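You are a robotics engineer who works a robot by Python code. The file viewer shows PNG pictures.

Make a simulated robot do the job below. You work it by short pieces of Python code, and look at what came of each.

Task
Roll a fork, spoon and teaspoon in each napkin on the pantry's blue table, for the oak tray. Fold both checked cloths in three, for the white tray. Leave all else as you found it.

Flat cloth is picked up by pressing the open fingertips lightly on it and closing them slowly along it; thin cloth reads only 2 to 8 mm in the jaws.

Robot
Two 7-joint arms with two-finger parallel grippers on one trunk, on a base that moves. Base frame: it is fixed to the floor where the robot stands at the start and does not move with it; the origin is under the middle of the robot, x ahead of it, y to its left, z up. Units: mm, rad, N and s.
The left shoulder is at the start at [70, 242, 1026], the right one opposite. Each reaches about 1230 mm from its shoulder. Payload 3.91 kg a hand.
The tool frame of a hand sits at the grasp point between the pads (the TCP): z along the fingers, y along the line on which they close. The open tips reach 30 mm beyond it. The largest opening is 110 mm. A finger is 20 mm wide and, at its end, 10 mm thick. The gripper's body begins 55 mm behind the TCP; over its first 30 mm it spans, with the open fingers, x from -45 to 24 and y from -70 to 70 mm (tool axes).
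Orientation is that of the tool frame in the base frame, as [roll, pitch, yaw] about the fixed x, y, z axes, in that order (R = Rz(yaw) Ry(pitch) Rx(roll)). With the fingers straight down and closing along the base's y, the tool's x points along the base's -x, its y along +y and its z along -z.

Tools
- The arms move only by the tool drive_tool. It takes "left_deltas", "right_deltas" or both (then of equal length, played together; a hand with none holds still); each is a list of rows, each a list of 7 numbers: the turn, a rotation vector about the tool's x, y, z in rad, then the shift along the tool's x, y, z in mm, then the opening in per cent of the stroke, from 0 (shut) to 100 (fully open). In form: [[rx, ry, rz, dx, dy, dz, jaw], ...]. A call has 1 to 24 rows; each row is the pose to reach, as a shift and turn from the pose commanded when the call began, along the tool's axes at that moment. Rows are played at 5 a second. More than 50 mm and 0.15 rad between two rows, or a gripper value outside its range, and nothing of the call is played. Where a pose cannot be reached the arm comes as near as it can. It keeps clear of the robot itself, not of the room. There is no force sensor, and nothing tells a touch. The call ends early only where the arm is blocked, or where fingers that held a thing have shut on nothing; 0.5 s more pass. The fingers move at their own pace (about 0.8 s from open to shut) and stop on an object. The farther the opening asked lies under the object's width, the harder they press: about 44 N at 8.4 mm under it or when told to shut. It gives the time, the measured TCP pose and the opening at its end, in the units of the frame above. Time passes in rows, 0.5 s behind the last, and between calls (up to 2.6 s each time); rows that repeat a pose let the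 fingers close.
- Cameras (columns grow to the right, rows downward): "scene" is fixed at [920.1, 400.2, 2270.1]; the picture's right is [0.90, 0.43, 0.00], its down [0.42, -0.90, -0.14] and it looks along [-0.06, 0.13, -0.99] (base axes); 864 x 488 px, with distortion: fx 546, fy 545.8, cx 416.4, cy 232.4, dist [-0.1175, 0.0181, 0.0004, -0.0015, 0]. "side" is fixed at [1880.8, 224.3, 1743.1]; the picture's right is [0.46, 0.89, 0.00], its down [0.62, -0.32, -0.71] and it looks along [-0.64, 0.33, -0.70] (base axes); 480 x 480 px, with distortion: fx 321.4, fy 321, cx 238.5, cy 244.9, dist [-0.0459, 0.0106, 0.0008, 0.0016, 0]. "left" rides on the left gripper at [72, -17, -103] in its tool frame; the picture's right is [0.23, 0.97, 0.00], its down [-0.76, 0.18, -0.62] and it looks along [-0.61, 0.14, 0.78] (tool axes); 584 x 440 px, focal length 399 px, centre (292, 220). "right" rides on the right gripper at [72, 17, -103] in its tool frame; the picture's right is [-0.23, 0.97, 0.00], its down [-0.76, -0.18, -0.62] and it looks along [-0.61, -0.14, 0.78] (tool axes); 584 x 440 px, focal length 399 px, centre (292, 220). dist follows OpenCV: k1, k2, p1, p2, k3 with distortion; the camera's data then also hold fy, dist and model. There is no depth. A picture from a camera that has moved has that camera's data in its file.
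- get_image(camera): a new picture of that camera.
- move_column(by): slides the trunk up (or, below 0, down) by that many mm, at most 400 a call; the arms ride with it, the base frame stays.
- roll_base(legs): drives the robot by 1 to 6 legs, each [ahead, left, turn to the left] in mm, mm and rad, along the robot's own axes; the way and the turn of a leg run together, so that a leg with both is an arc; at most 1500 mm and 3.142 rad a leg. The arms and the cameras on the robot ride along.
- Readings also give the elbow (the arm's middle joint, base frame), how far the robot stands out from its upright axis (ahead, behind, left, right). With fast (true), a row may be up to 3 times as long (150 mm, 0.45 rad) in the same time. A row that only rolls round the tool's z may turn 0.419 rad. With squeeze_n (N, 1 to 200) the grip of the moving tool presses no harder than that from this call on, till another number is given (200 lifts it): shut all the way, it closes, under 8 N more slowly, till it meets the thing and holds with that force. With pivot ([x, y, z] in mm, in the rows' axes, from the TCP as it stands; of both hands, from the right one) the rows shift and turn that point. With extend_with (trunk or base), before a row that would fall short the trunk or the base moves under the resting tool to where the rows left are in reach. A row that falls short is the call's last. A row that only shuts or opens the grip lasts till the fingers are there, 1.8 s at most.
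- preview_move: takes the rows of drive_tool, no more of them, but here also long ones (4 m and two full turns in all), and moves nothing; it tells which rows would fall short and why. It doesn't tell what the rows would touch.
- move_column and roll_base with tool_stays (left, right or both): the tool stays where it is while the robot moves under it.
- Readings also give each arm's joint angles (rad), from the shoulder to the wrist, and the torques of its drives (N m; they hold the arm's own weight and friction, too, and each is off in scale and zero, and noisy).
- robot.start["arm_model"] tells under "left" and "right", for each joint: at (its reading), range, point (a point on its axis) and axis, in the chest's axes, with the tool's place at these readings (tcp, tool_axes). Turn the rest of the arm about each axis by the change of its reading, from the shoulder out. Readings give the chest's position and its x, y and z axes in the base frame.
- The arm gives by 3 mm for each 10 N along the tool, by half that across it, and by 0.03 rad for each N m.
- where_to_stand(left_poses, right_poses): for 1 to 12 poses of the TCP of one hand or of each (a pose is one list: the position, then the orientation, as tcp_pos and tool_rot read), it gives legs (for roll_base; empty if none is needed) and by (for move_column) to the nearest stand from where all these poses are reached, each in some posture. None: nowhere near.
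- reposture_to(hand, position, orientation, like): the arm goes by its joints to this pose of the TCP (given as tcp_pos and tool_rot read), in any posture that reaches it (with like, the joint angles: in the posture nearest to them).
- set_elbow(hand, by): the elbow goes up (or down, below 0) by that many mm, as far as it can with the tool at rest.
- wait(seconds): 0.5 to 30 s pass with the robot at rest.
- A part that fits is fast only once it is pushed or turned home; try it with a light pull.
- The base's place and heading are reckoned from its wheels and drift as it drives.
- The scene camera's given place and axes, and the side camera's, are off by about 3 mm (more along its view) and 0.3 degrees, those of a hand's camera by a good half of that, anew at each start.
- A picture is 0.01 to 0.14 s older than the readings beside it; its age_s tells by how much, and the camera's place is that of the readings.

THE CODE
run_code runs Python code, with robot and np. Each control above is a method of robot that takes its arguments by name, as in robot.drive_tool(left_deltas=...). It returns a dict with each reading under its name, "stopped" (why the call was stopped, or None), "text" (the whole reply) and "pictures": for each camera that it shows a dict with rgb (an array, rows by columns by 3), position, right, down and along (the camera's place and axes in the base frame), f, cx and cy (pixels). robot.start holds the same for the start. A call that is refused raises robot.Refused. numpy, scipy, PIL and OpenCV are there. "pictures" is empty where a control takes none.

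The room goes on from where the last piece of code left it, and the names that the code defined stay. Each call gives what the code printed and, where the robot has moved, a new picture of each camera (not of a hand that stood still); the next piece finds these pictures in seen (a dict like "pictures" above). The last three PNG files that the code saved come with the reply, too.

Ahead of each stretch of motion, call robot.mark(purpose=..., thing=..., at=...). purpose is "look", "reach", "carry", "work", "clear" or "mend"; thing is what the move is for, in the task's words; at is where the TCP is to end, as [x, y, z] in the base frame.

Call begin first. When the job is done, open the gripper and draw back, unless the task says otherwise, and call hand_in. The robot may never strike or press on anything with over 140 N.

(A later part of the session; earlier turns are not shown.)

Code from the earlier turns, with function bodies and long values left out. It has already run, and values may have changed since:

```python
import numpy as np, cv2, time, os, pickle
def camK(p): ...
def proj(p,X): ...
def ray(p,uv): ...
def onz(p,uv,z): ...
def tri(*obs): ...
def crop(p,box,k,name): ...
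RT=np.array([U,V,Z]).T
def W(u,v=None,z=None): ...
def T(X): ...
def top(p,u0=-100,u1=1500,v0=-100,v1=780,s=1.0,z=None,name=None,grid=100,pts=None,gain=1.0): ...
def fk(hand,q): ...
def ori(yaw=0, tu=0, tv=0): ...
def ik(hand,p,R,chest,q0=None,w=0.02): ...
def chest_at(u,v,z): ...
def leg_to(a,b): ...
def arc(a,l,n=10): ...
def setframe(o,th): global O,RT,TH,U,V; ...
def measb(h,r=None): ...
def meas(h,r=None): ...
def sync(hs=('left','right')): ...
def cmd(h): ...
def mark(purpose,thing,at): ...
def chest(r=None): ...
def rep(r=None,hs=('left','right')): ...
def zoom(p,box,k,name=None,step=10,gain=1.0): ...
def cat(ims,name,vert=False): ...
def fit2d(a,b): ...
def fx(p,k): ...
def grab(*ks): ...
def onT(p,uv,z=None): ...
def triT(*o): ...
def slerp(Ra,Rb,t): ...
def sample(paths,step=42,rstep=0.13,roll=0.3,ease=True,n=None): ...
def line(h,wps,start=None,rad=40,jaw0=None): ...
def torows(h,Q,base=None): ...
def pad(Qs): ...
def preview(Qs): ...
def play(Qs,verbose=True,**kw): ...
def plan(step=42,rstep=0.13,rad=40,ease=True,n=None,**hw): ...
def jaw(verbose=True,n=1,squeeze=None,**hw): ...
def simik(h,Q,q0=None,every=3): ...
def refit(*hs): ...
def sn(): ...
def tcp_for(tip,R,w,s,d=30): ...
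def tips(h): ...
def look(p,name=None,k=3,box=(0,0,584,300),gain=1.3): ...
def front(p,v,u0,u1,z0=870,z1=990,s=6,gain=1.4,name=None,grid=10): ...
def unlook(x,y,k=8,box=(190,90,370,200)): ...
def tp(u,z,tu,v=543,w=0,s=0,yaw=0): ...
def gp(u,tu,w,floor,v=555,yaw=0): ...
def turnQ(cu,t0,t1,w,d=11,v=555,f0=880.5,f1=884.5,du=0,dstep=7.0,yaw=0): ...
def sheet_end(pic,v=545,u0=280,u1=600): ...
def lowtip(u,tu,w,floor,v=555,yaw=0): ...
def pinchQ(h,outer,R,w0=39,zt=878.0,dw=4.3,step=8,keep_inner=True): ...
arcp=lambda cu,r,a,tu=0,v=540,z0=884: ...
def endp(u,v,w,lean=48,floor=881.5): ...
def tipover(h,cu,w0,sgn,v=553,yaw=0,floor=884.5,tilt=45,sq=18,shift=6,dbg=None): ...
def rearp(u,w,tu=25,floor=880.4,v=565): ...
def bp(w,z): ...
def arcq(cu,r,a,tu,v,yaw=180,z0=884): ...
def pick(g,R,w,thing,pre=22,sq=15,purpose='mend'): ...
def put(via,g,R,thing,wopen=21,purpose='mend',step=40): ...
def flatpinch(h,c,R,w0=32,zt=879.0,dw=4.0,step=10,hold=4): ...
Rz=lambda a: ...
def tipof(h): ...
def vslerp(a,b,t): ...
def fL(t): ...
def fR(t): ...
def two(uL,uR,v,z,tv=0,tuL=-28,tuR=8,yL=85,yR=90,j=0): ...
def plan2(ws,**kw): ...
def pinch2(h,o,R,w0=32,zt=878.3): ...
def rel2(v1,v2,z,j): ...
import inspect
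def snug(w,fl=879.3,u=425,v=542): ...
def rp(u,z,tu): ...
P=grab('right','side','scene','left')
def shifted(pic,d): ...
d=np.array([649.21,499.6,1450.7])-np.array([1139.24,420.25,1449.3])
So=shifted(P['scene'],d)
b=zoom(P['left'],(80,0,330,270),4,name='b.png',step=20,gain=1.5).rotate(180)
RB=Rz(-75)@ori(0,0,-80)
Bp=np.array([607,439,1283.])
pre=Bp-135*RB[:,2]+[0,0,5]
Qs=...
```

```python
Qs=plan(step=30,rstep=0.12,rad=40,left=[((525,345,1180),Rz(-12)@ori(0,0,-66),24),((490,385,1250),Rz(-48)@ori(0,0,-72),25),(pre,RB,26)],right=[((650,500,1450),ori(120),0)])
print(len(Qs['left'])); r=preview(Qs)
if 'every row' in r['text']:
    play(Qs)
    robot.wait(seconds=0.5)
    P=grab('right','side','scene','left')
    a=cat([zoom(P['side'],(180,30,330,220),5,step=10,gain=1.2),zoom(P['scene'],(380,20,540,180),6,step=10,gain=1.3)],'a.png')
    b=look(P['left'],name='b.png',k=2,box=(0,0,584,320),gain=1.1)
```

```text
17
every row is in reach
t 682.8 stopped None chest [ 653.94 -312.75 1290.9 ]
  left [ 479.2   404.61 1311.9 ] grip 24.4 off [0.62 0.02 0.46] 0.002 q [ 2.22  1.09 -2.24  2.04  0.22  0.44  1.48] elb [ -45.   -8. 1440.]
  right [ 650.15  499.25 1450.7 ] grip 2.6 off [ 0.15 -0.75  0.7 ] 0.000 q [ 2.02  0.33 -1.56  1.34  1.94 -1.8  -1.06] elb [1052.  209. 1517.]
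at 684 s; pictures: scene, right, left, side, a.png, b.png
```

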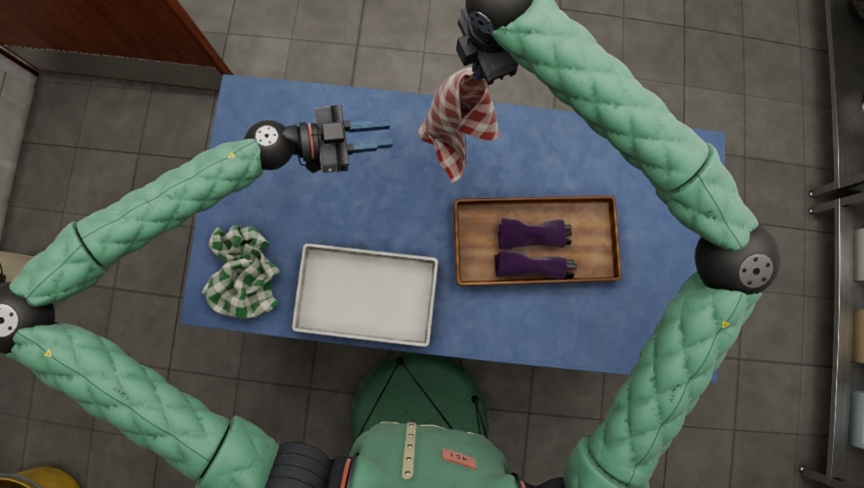

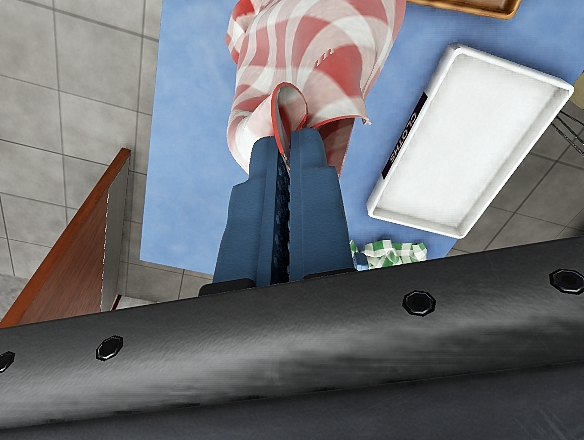

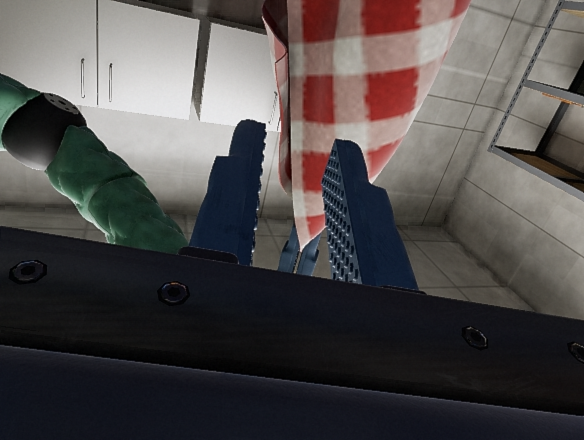

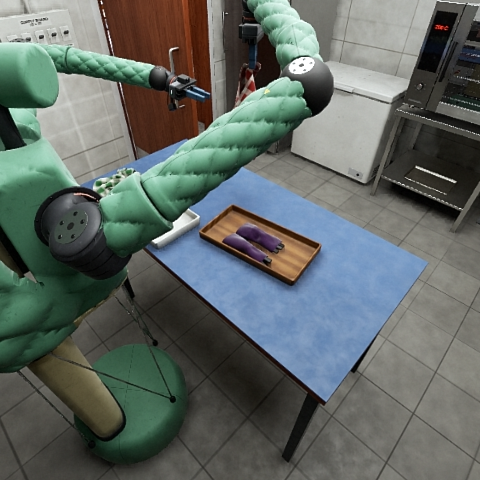

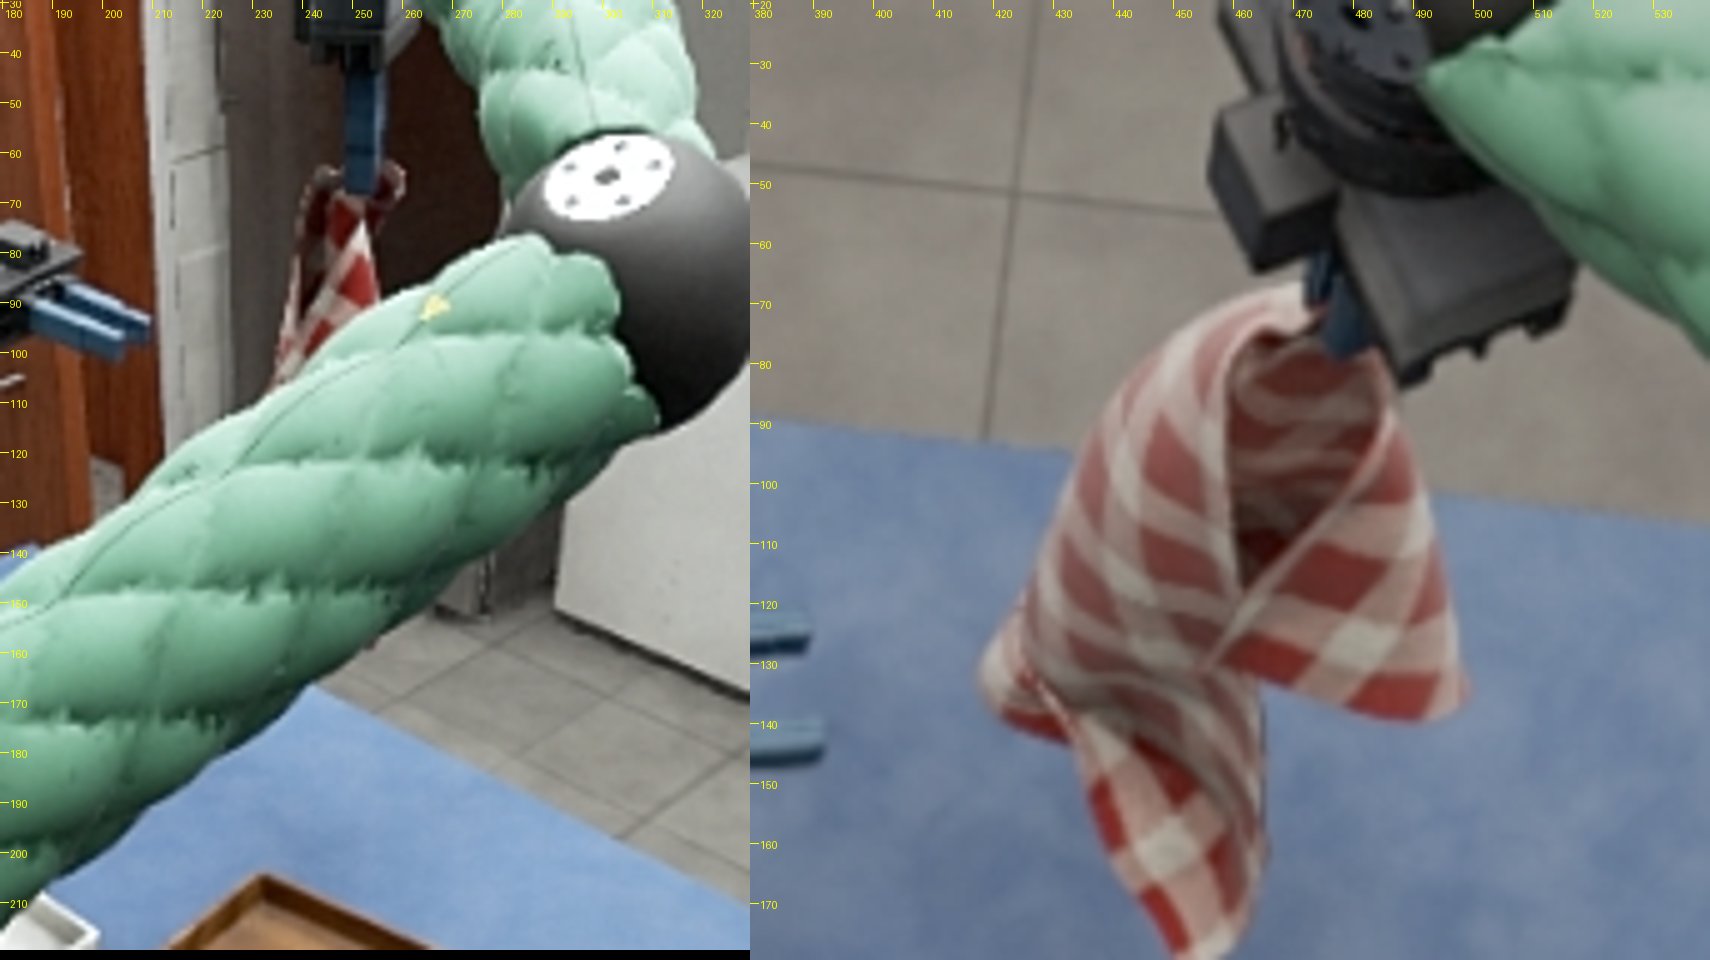

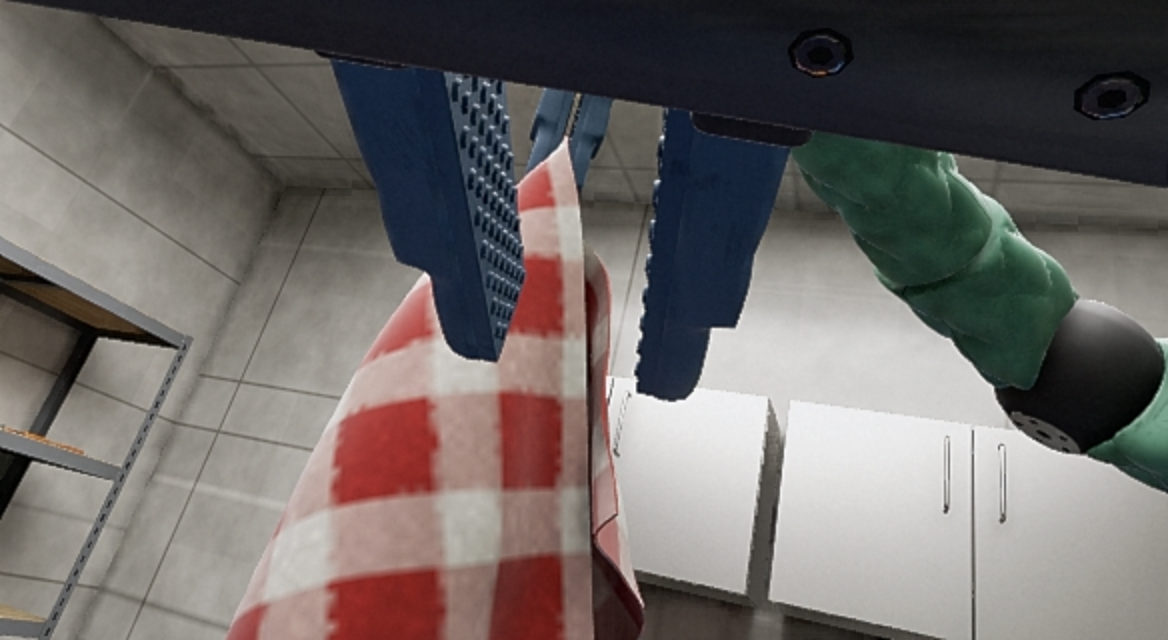

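```python
a=zoom(P['left'],(245,0,345,260),5,step=10,gain=1.5)
b=zoom(P['scene'],(430,60,510,190),10,step=10,gain=1.3)
cat([a,b],'a.png')
for z_ in (1240,1260,1283,1300,1320):
    X=onT(P['scene'],(454,131),z=z_); print(X.round(0),proj(P['left'],X) ,proj(P['right'],X))
```

```text
[ 632.  457. 1240.] [nan nan] [414.61 334.35]
[ 631.  450. 1260.] [nan nan] [421.67 349.9 ]
[ 630.  442. 1283.] [nan nan] [430.24 368.76]
[ 630.  436. 1300.] [nan nan] [436.91 383.45]
[ 629.  430. 1320.] [nan nan] [445.15 401.59]
at 684 s; pictures: a.png
```

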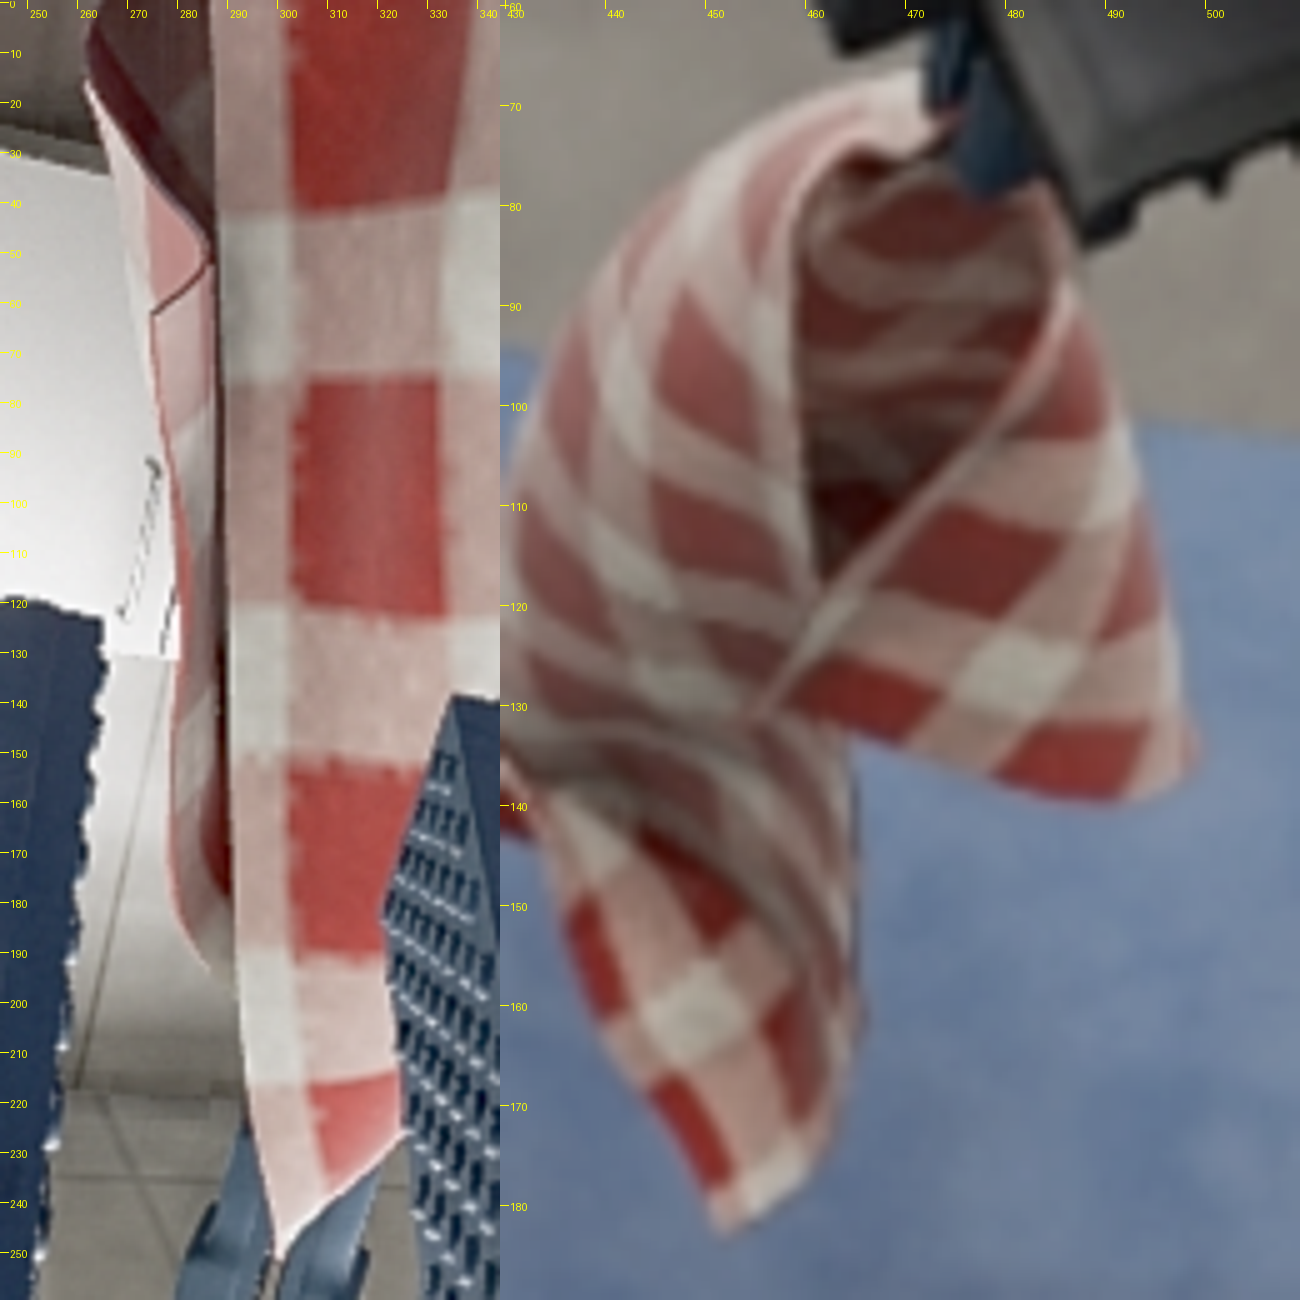

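```python
S=P['scene']; L=P['left']
print('B',triT((S,(454,131)),(L,(274.5,62))))
print('Bedge white1',triT((S,(461,121)),(L,(279,100))))
print('Bedge white2',triT((S,(476,105)),(L,(279,150))))
print('Bbottom',triT((S,(465,133.5)),(L,(286,50))))
print('Bbottom2',triT((S,(490,139.5)),(L,(261,16))))
for lp in [(287.5,41),(288,75),(289.5,121),(290,151),(291.5,190)]:
    best=min([(triT((S,sp),(L,lp))[1][0],sp) for sp in [(458.7+max(0,y_-90)*0.075,y_) for y_ in np.arange(80,150,1.)]])
    print('Aedge',lp,best,triT((S,best[1]),(L,lp))[0])
print('A',[onT(S,(452.5,182.5),z=z_).round(0) for z_ in (1087,)])
print('B r',triT((S,(454,131)),(P['right'],(371,124))))
```

```text
B (array([ 630.73,  437.09, 1292.24]), [2.0, 2.0])
Bedge white1 (array([ 640.87,  448.77, 1317.36]), [2.3, 2.3])
Bedge white2 (array([ 662.52,  464.96, 1361.1 ]), [2.7, 2.7])
Bbottom (array([ 650.34,  443.34, 1283.97]), [3.8, 3.8])
Bbottom2 (array([ 700.78,  438.34, 1270.55]), [0.4, 0.4])
Aedge (287.5, 41) (0.0, (np.float64(461.775), np.float64(131.0))) [ 645.21  445.31 1279.18]
Aedge (288, 75) (0.1, (np.float64(461.325), np.float64(125.0))) [ 642.3   449.69 1299.51]
Aedge (289.5, 121) (0.1, (np.float64(460.65), np.float64(116.0))) [ 637.97  456.26 1329.  ]
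Aedge (290, 151) (0.2, (np.float64(460.125), np.float64(109.0))) [ 634.99  461.   1350.02]
Aedge (291.5, 190) (0.1, (np.float64(459.375), np.float64(99.0))) [ 630.72  467.77 1379.09]
A [array([ 646.,  390., 1087.])]
B r (array([ 627.86,  436.  , 1304.92]), [2.2, 2.2])
at 684 s; pictures: none, as the robot has not moved
```

```python
RB=Rz(-95)@ori(0,0,-80)
tipB=np.array([654,431.5,1296.])
def lt(back,w=19,dv=0): return (tipB-RB[:,2]*(30+back)+[0,dv,0],RB,w)
play(plan(step=24,rad=20,left=[lt(90,22),lt(42)]))
P=grab('scene','left','right')
S=P['scene']; L=P['left']
a=zoom(L,(225,20,365,240),5,step=10,gain=1.5)
b=zoom(S,(410,80,510,190),10,step=10,gain=1.3)
cat([a,b],'a.png')
print(proj(L,W(np.array([630.5,438,1292.]))))
```

```text
t 686.1 stopped None chest [ 654.88 -311.39 1290.8 ]
  left [ 583.85  437.24 1308.6 ] grip 18.5 off [ 0.48 -0.44  0.1 ] 0.002 q [ 2.06  0.84 -2.12  1.83  0.27  0.75  1.4 ] elb [  43.  106. 1457.]
[308.32 116.38]
at 687 s; pictures: scene, left, side, a.png
```

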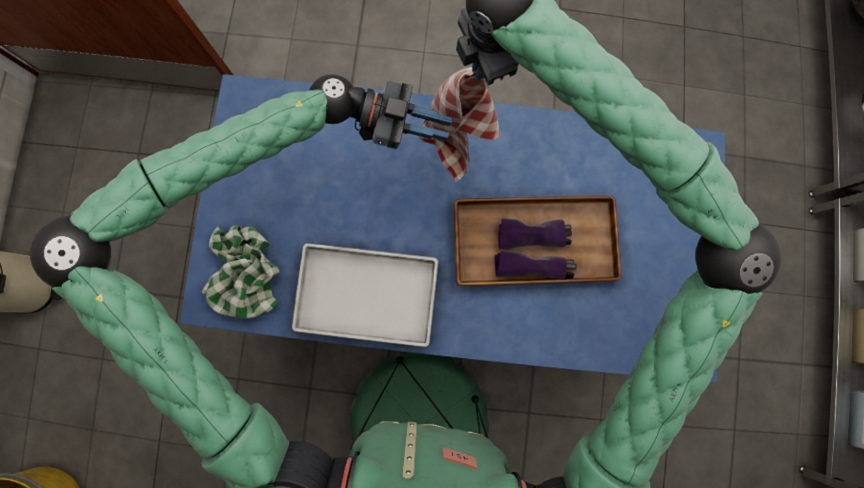

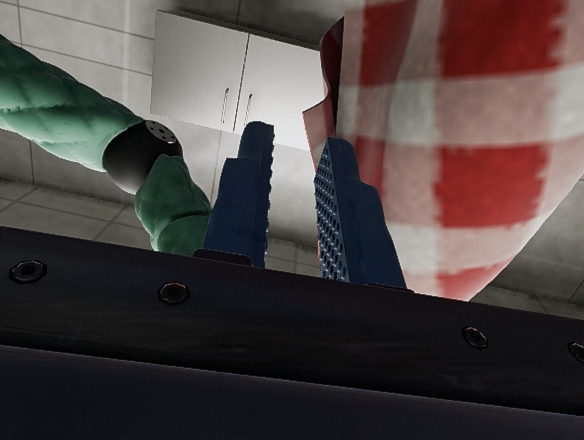

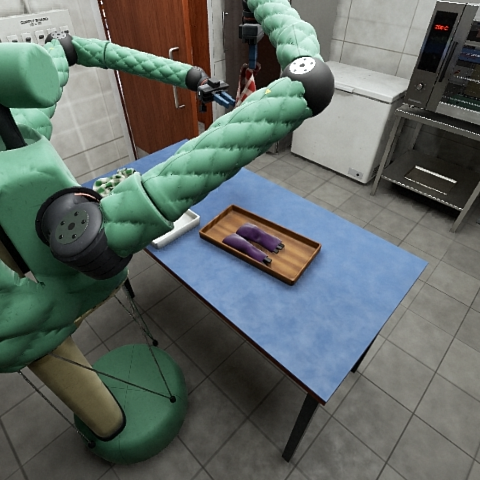

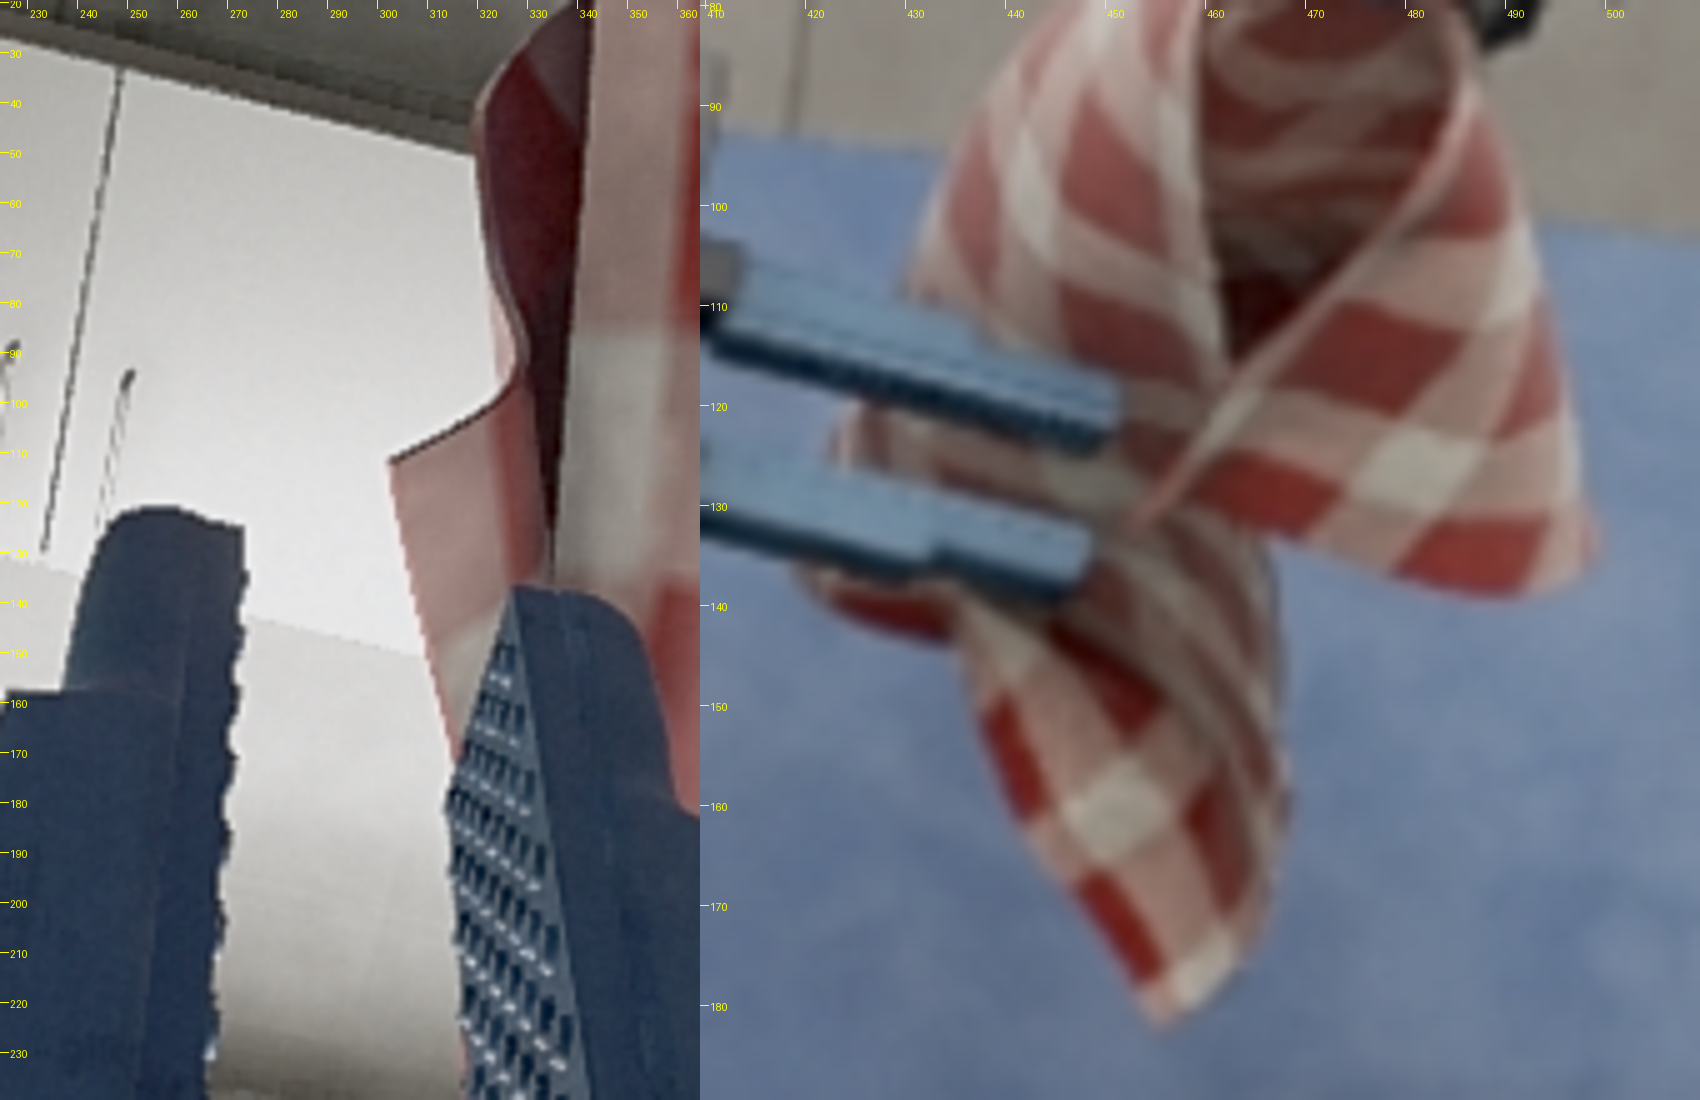

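```python
pl,Rl=meas('left')
def tl(X): return (Rl.T@(np.array(X)-pl)).round(1)
Bx,err=triT((S,(451.7,132.7)),(L,(302,112))); print(Bx,err,tl(Bx))
for lp in [(335,135),(338,87),(341,45)]:
    best=min([(triT((S,sp),(L,lp))[1][0],sp) for sp in [(460+(y_-100)*0.13,y_) for y_ in np.arange(100,150,1.)]])
    X=triT((S,best[1]),(L,lp))[0]; print('Aedge',lp,best,X,tl(X))
# ray of B's tip in the tool frame
for dz in (40,45,50,55,60):
    c=T(L['position']); dirv=RT.T@(np.array(L['along'])+np.array(L['right'])*(302-L['cx'])/L['f']+np.array(L['down'])*(112-L['cy'])/L['f'])
    ct=Rl.T@(c-pl); dt=Rl.T@dirv; print((ct+dt*(dz-ct[2])/dt[2]).round(1))
```

```text
[ 626.31  435.48 1290.13] [0.5, 0.5] [10.9  2.  45. ]
Aedge (335, 135) (0.2, (np.float64(463.12), np.float64(124.0))) [ 645.29  452.03 1300.54] [-2.4 20.2 60.4]
Aedge (338, 87) (0.4, (np.float64(463.77), np.float64(129.0))) [ 648.53  448.58 1281.09] [16.2 17.  67.2]
Aedge (341, 45) (0.1, (np.float64(464.42), np.float64(134.0))) [ 651.53  444.94 1264.82] [31.7 13.7 73.3]
[13.2  0.9 40. ]
[11.1  1.5 45. ]
[ 9.   2.1 50. ]
[ 6.9  2.7 55. ]
[ 4.8  3.4 60. ]
at 687 s; pictures: none, as the robot has not moved
```

```python
pl,Rl=cmd('left')
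def rel(x,y,z,w): return (pl+Rl@np.array([x,y,z],float),Rl,w)
play({'left':[rel(2,0,9,19),rel(3.5,0,19,19),rel(4,-0.3,29,19),rel(4,-0.6,36,19),rel(4,-0.6,39,19)]},False)
P0=grab('left')
play({'left':[rel(4,1.5,39,0)]},squeeze_n=25)
P=grab('scene','left','right')
S=P['scene']; L=P['left']
a=cat([zoom(P0['left'],(225,20,365,240),4,step=10,gain=1.5),zoom(L,(225,20,365,240),4,step=10,gain=1.5),zoom(S,(430,80,510,190),8,step=10,gain=1.3)],'a.png')
```

```text
t 689.9 stopped None chest [ 655.29 -311.44 1290.4 ]
  left [ 621.5   435.45 1298.4 ] grip 1.8 off [ 0.44 -0.44  0.61] 0.007 q [ 2.03  0.79 -2.09  1.84  0.3   0.69  1.37] elb [  62.  126. 1455.]
at 691 s; pictures: scene, left, side, a.png
```

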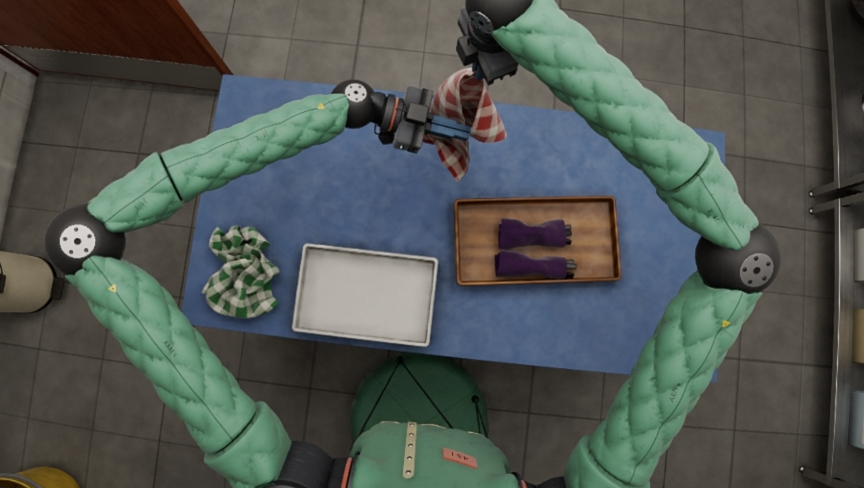

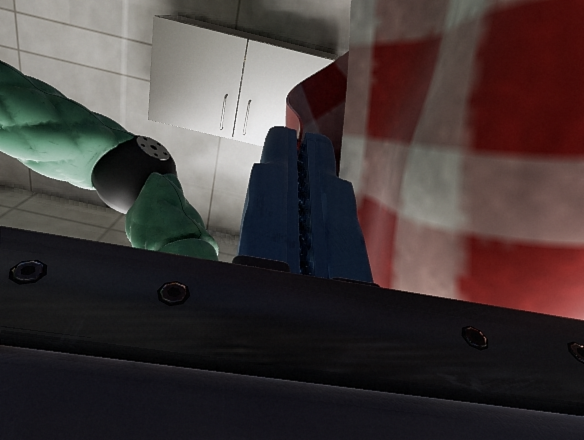

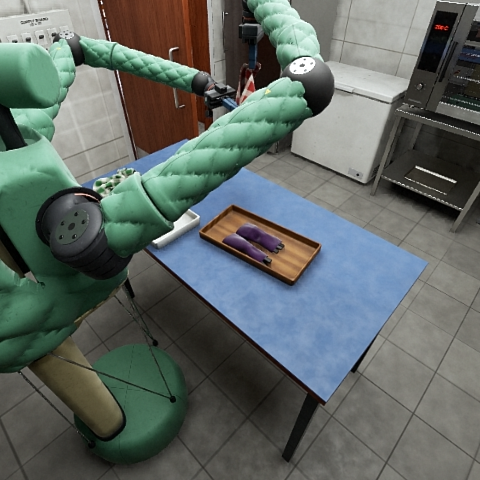

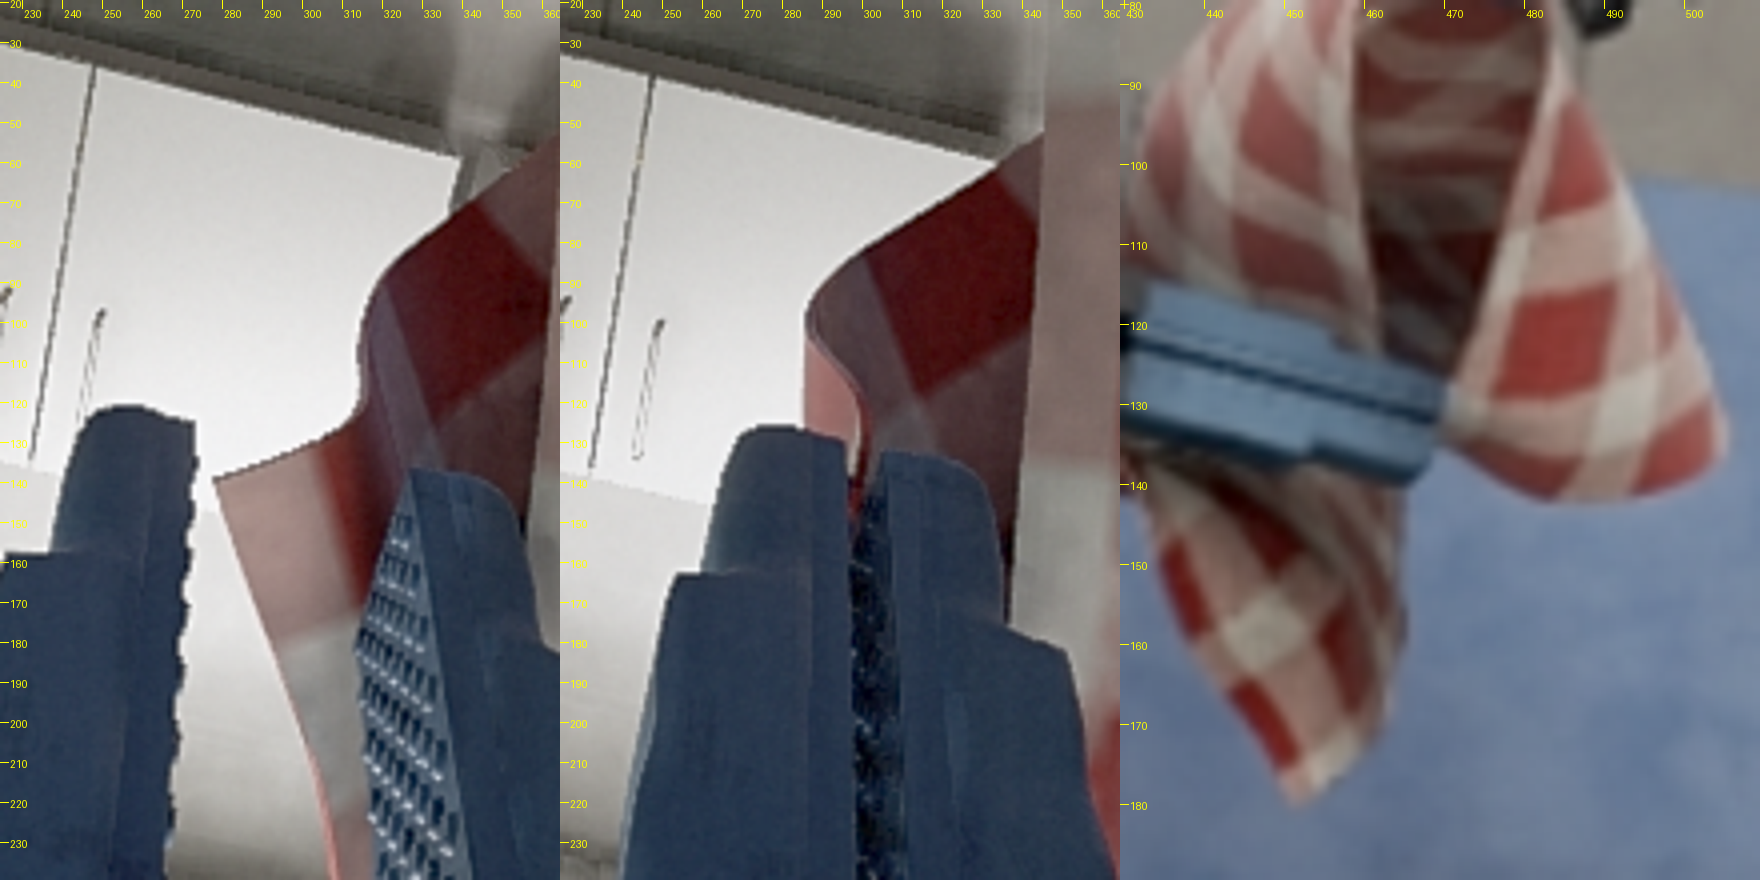

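```python
mark('work','red checked cloth',[495,480,1422])
def tw(t,R,j=0): return (np.array(t,float)-30*R[:,2],R,j)
pr=np.array([650,500,1450.])
Qs=plan(step=20,rstep=0.12,rad=25,left=[tw((625,410,1325),Rz(-85)@ori(0,0,-72)),tw((565,420,1365),Rz(-72)@ori(0,0,-58)),tw((515,480,1400),Rz(-85)@ori(0,0,-42))],
   right=[(pr,ori(52),0),(pr,ori(-16),0),(pr,ori(-85),0)],n=20)
r=preview(Qs)
if 'every row' in r['text']:
    play(Qs)
    P=grab('right','side','scene','left')
    a=cat([zoom(P['side'],(150,30,330,220),5,step=10,gain=1.2),zoom(P['scene'],(350,20,540,180),5,step=10,gain=1.3)],'a.png')
    b=cat([look(P['left'],k=2,box=(100,0,500,320),gain=1.1),look(P['right'],k=2,box=(100,0,500,320),gain=1.1)],'b.png')
```

```text
right hand would fall short: row 18, 19, 20 (row 18: joint 6, 7 at its end (1 is at the shoulder); short by 1.0 mm and 0.995 rad; another posture of the arm reaches the last pose; with extend_with the robot looks for a place from which the rows are in reach)
at 691 s; pictures: scene, side
```

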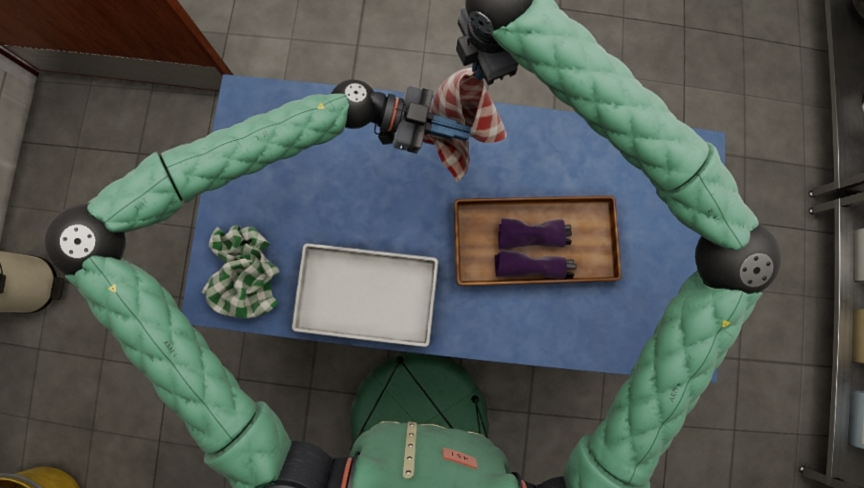

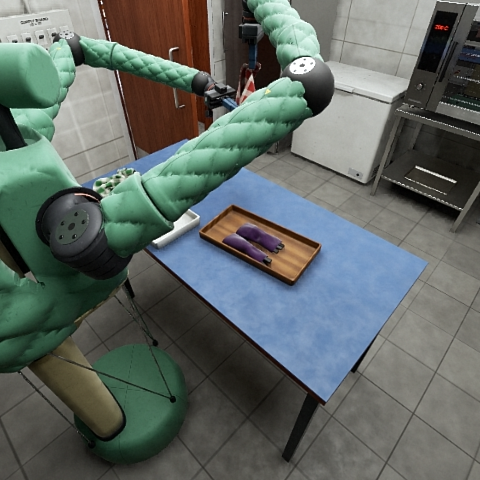

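```python
am=robot.start['arm_model']
for h in ('left','right'):
    m=am[h]; 
    try: print(h,[np.round(j['range'],2).tolist() for j in m['joints']])
    except Exception as ex: print(h,m.keys() if hasattr(m,'keys') else type(m))
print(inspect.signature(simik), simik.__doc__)
tr=np.array([650,500,1420.])
def mk(yf,lean,n=20):
    return plan(step=20,rstep=0.12,rad=25,left=[tw((625,410,1325),Rz(-85)@ori(0,0,-72)),tw((565,420,1365),Rz(-72)@ori(0,0,-58)),tw((515,480,1400),Rz(-85)@ori(0,0,-42))],
   right=[tw(tr,ori(120+(yf-120)/3,lean/3)),tw(tr,ori(120+(yf-120)*2/3,lean*2/3)),tw(tr,ori(yf,lean))],n=n)
Qs=mk(-80,22)
print([np.degrees(np.arctan2(q[1][1,0],q[1][0,0])).round(0) for q in Qs['right']])
r=preview(Qs)
```

```text
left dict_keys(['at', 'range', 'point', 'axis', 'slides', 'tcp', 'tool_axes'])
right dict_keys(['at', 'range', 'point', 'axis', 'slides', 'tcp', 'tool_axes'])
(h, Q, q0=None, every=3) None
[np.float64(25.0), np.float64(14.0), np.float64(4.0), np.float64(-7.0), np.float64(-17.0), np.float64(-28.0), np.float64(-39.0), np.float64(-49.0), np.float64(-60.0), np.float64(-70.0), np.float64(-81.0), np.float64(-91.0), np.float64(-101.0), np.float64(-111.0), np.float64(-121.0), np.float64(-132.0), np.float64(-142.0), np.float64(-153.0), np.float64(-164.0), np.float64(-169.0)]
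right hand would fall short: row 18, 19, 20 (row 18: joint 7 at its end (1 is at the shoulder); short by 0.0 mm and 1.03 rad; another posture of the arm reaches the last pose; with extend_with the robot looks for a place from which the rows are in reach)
at 691 s; pictures: scene, side
```

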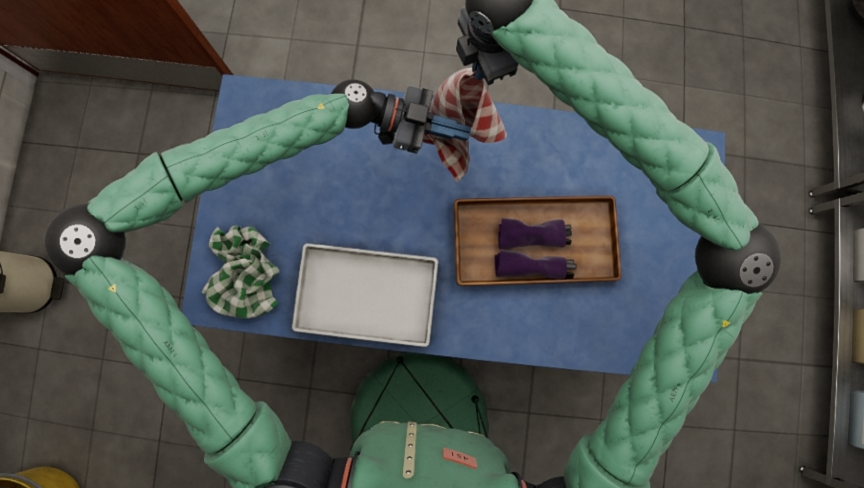

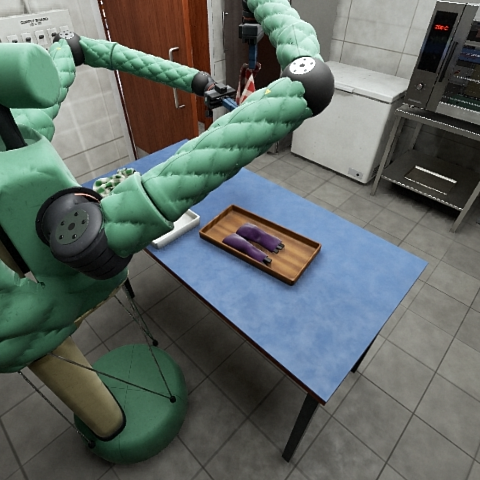

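```python
print(np.round(am['right']['range'],2).tolist())
play({h:q[:10] for h,q in Qs.items()},False)
Q2={h:q[10:] for h,q in Qs.items()}
play(Q2)
P=grab('right','side','scene','left')
a=cat([zoom(P['side'],(150,30,330,220),5,step=10,gain=1.2),zoom(P['scene'],(350,20,540,180),5,step=10,gain=1.3)],'a.png')
b=cat([look(P['left'],k=2,box=(100,0,500,320),gain=1.1),look(P['right'],k=2,box=(100,0,500,320),gain=1.1)],'b.png')
```

```text
[[-1.15, 2.97], [-0.4, 2.57], [-2.57, 2.57], [0.03, 2.51], [-2.86, 2.86], [-2.01, 2.01], [-3.0, 3.0]]
t 696.9 stopped None chest [ 655.61 -312.3  1290.7 ]
  left [ 495.24  476.65 1422.8 ] grip 1.8 off [ 0.23 -1.6   0.51] 0.002 q [ 2.38  0.78 -2.19  1.67 -0.47  1.03  2.21] elb [  65.   54. 1570.]
  right [ 660.99  498.83 1448.7 ] grip 2.6 off [-0.25 -1.17  0.88] 0.003 q [ 2.25  0.42 -1.96  1.43  2.43 -1.29  2.24] elb [1097.  139. 1601.]
at 699 s; pictures: scene, right, left, side, a.png, b.png
```

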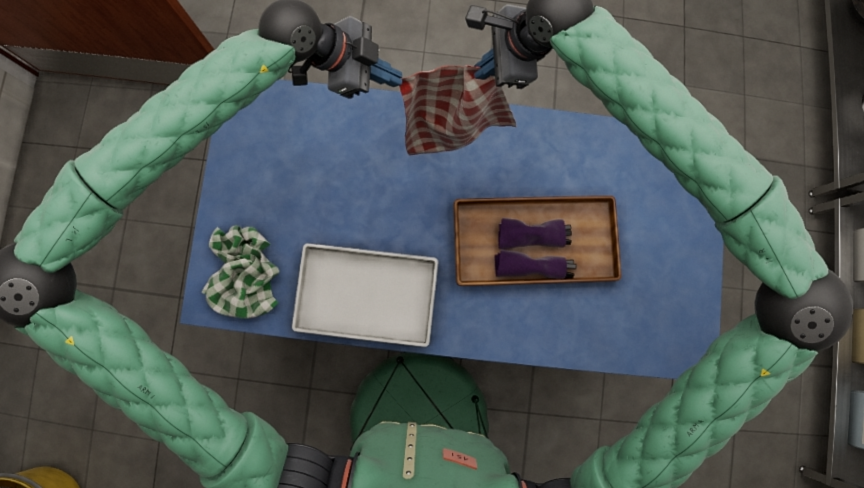

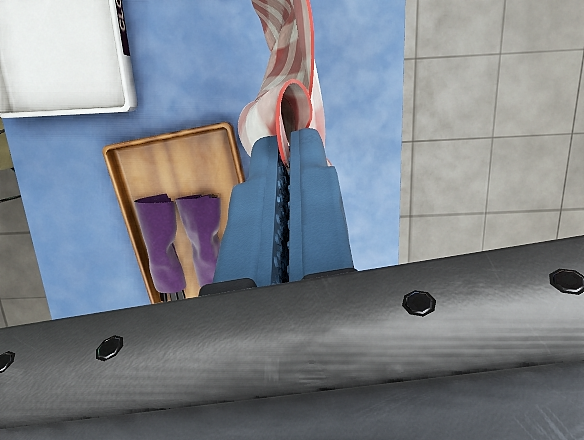

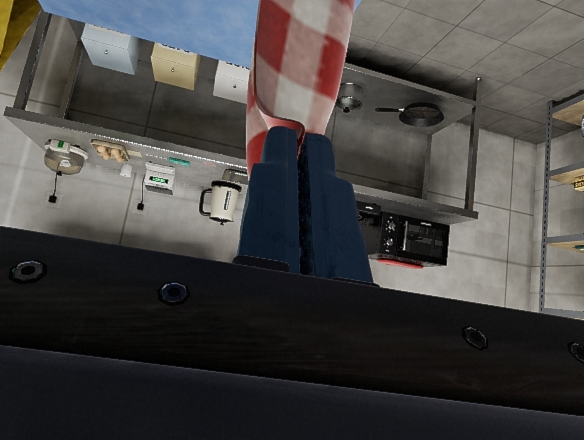

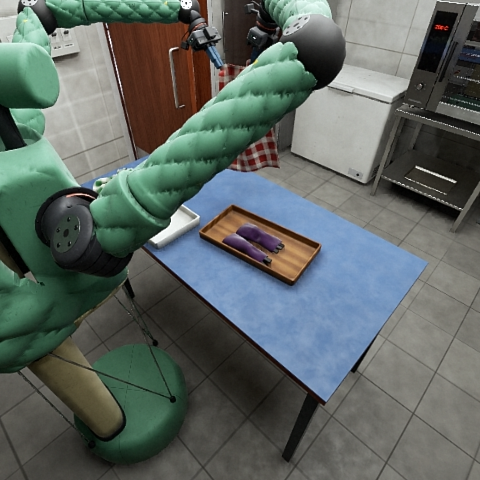

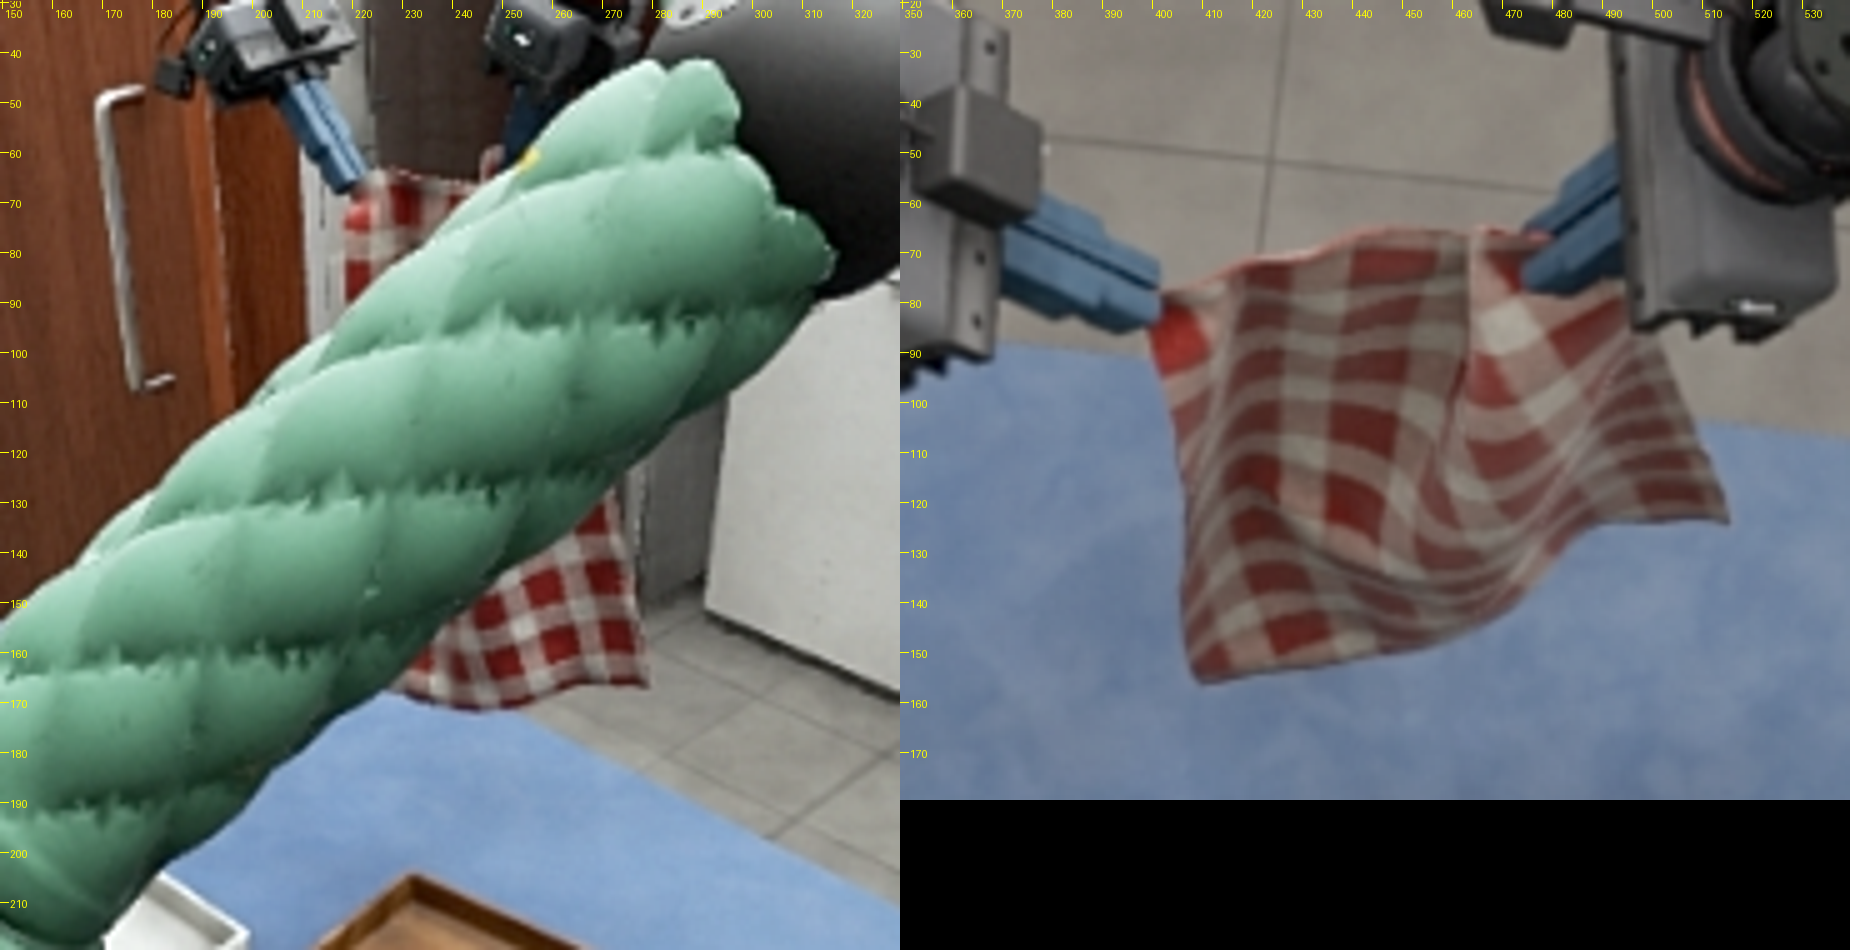

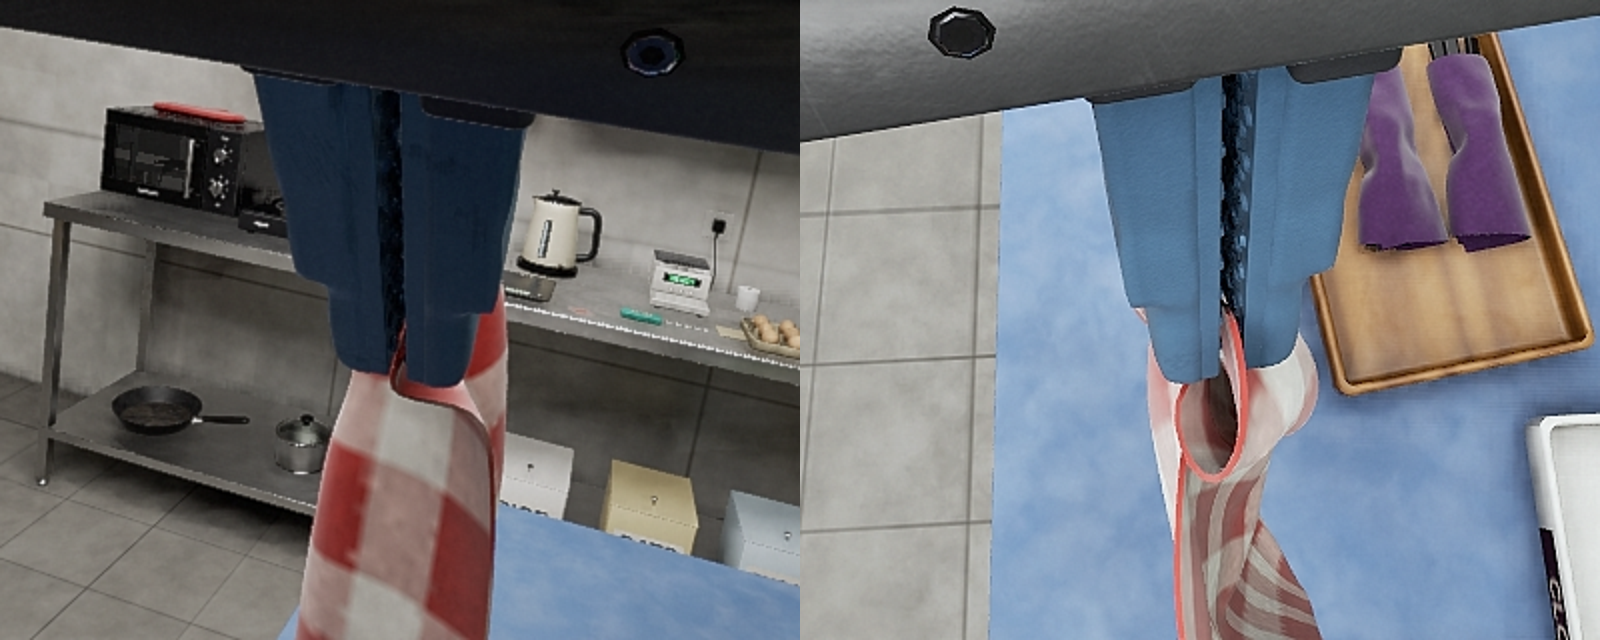

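```python
RL1=Rz(-87)@ori(0,0,-36)
play(plan(step=8,rad=5,left=[tw((490,492,1412),RL1)]))
P=grab('right','side','scene','left')
a=zoom(P['scene'],(340,20,540,180),6,step=10,gain=1.3,name='a.png')
b=cat([look(P['left'],k=2,box=(100,0,500,320),gain=1.1),look(P['right'],k=4,box=(190,40,390,200),gain=1.1)],'b.png')
```

```text
t 701.1 stopped None chest [ 655.58 -312.08 1290.7 ]
  left [ 473.98  490.04 1437.2 ] grip 1.8 off [ 1.59 -1.04  0.93] 0.002 q [ 2.4   0.74 -2.2   1.59 -0.5   1.16  2.18] elb [  79.   57. 1584.]
at 702 s; pictures: scene, left, side, a.png, b.png
```

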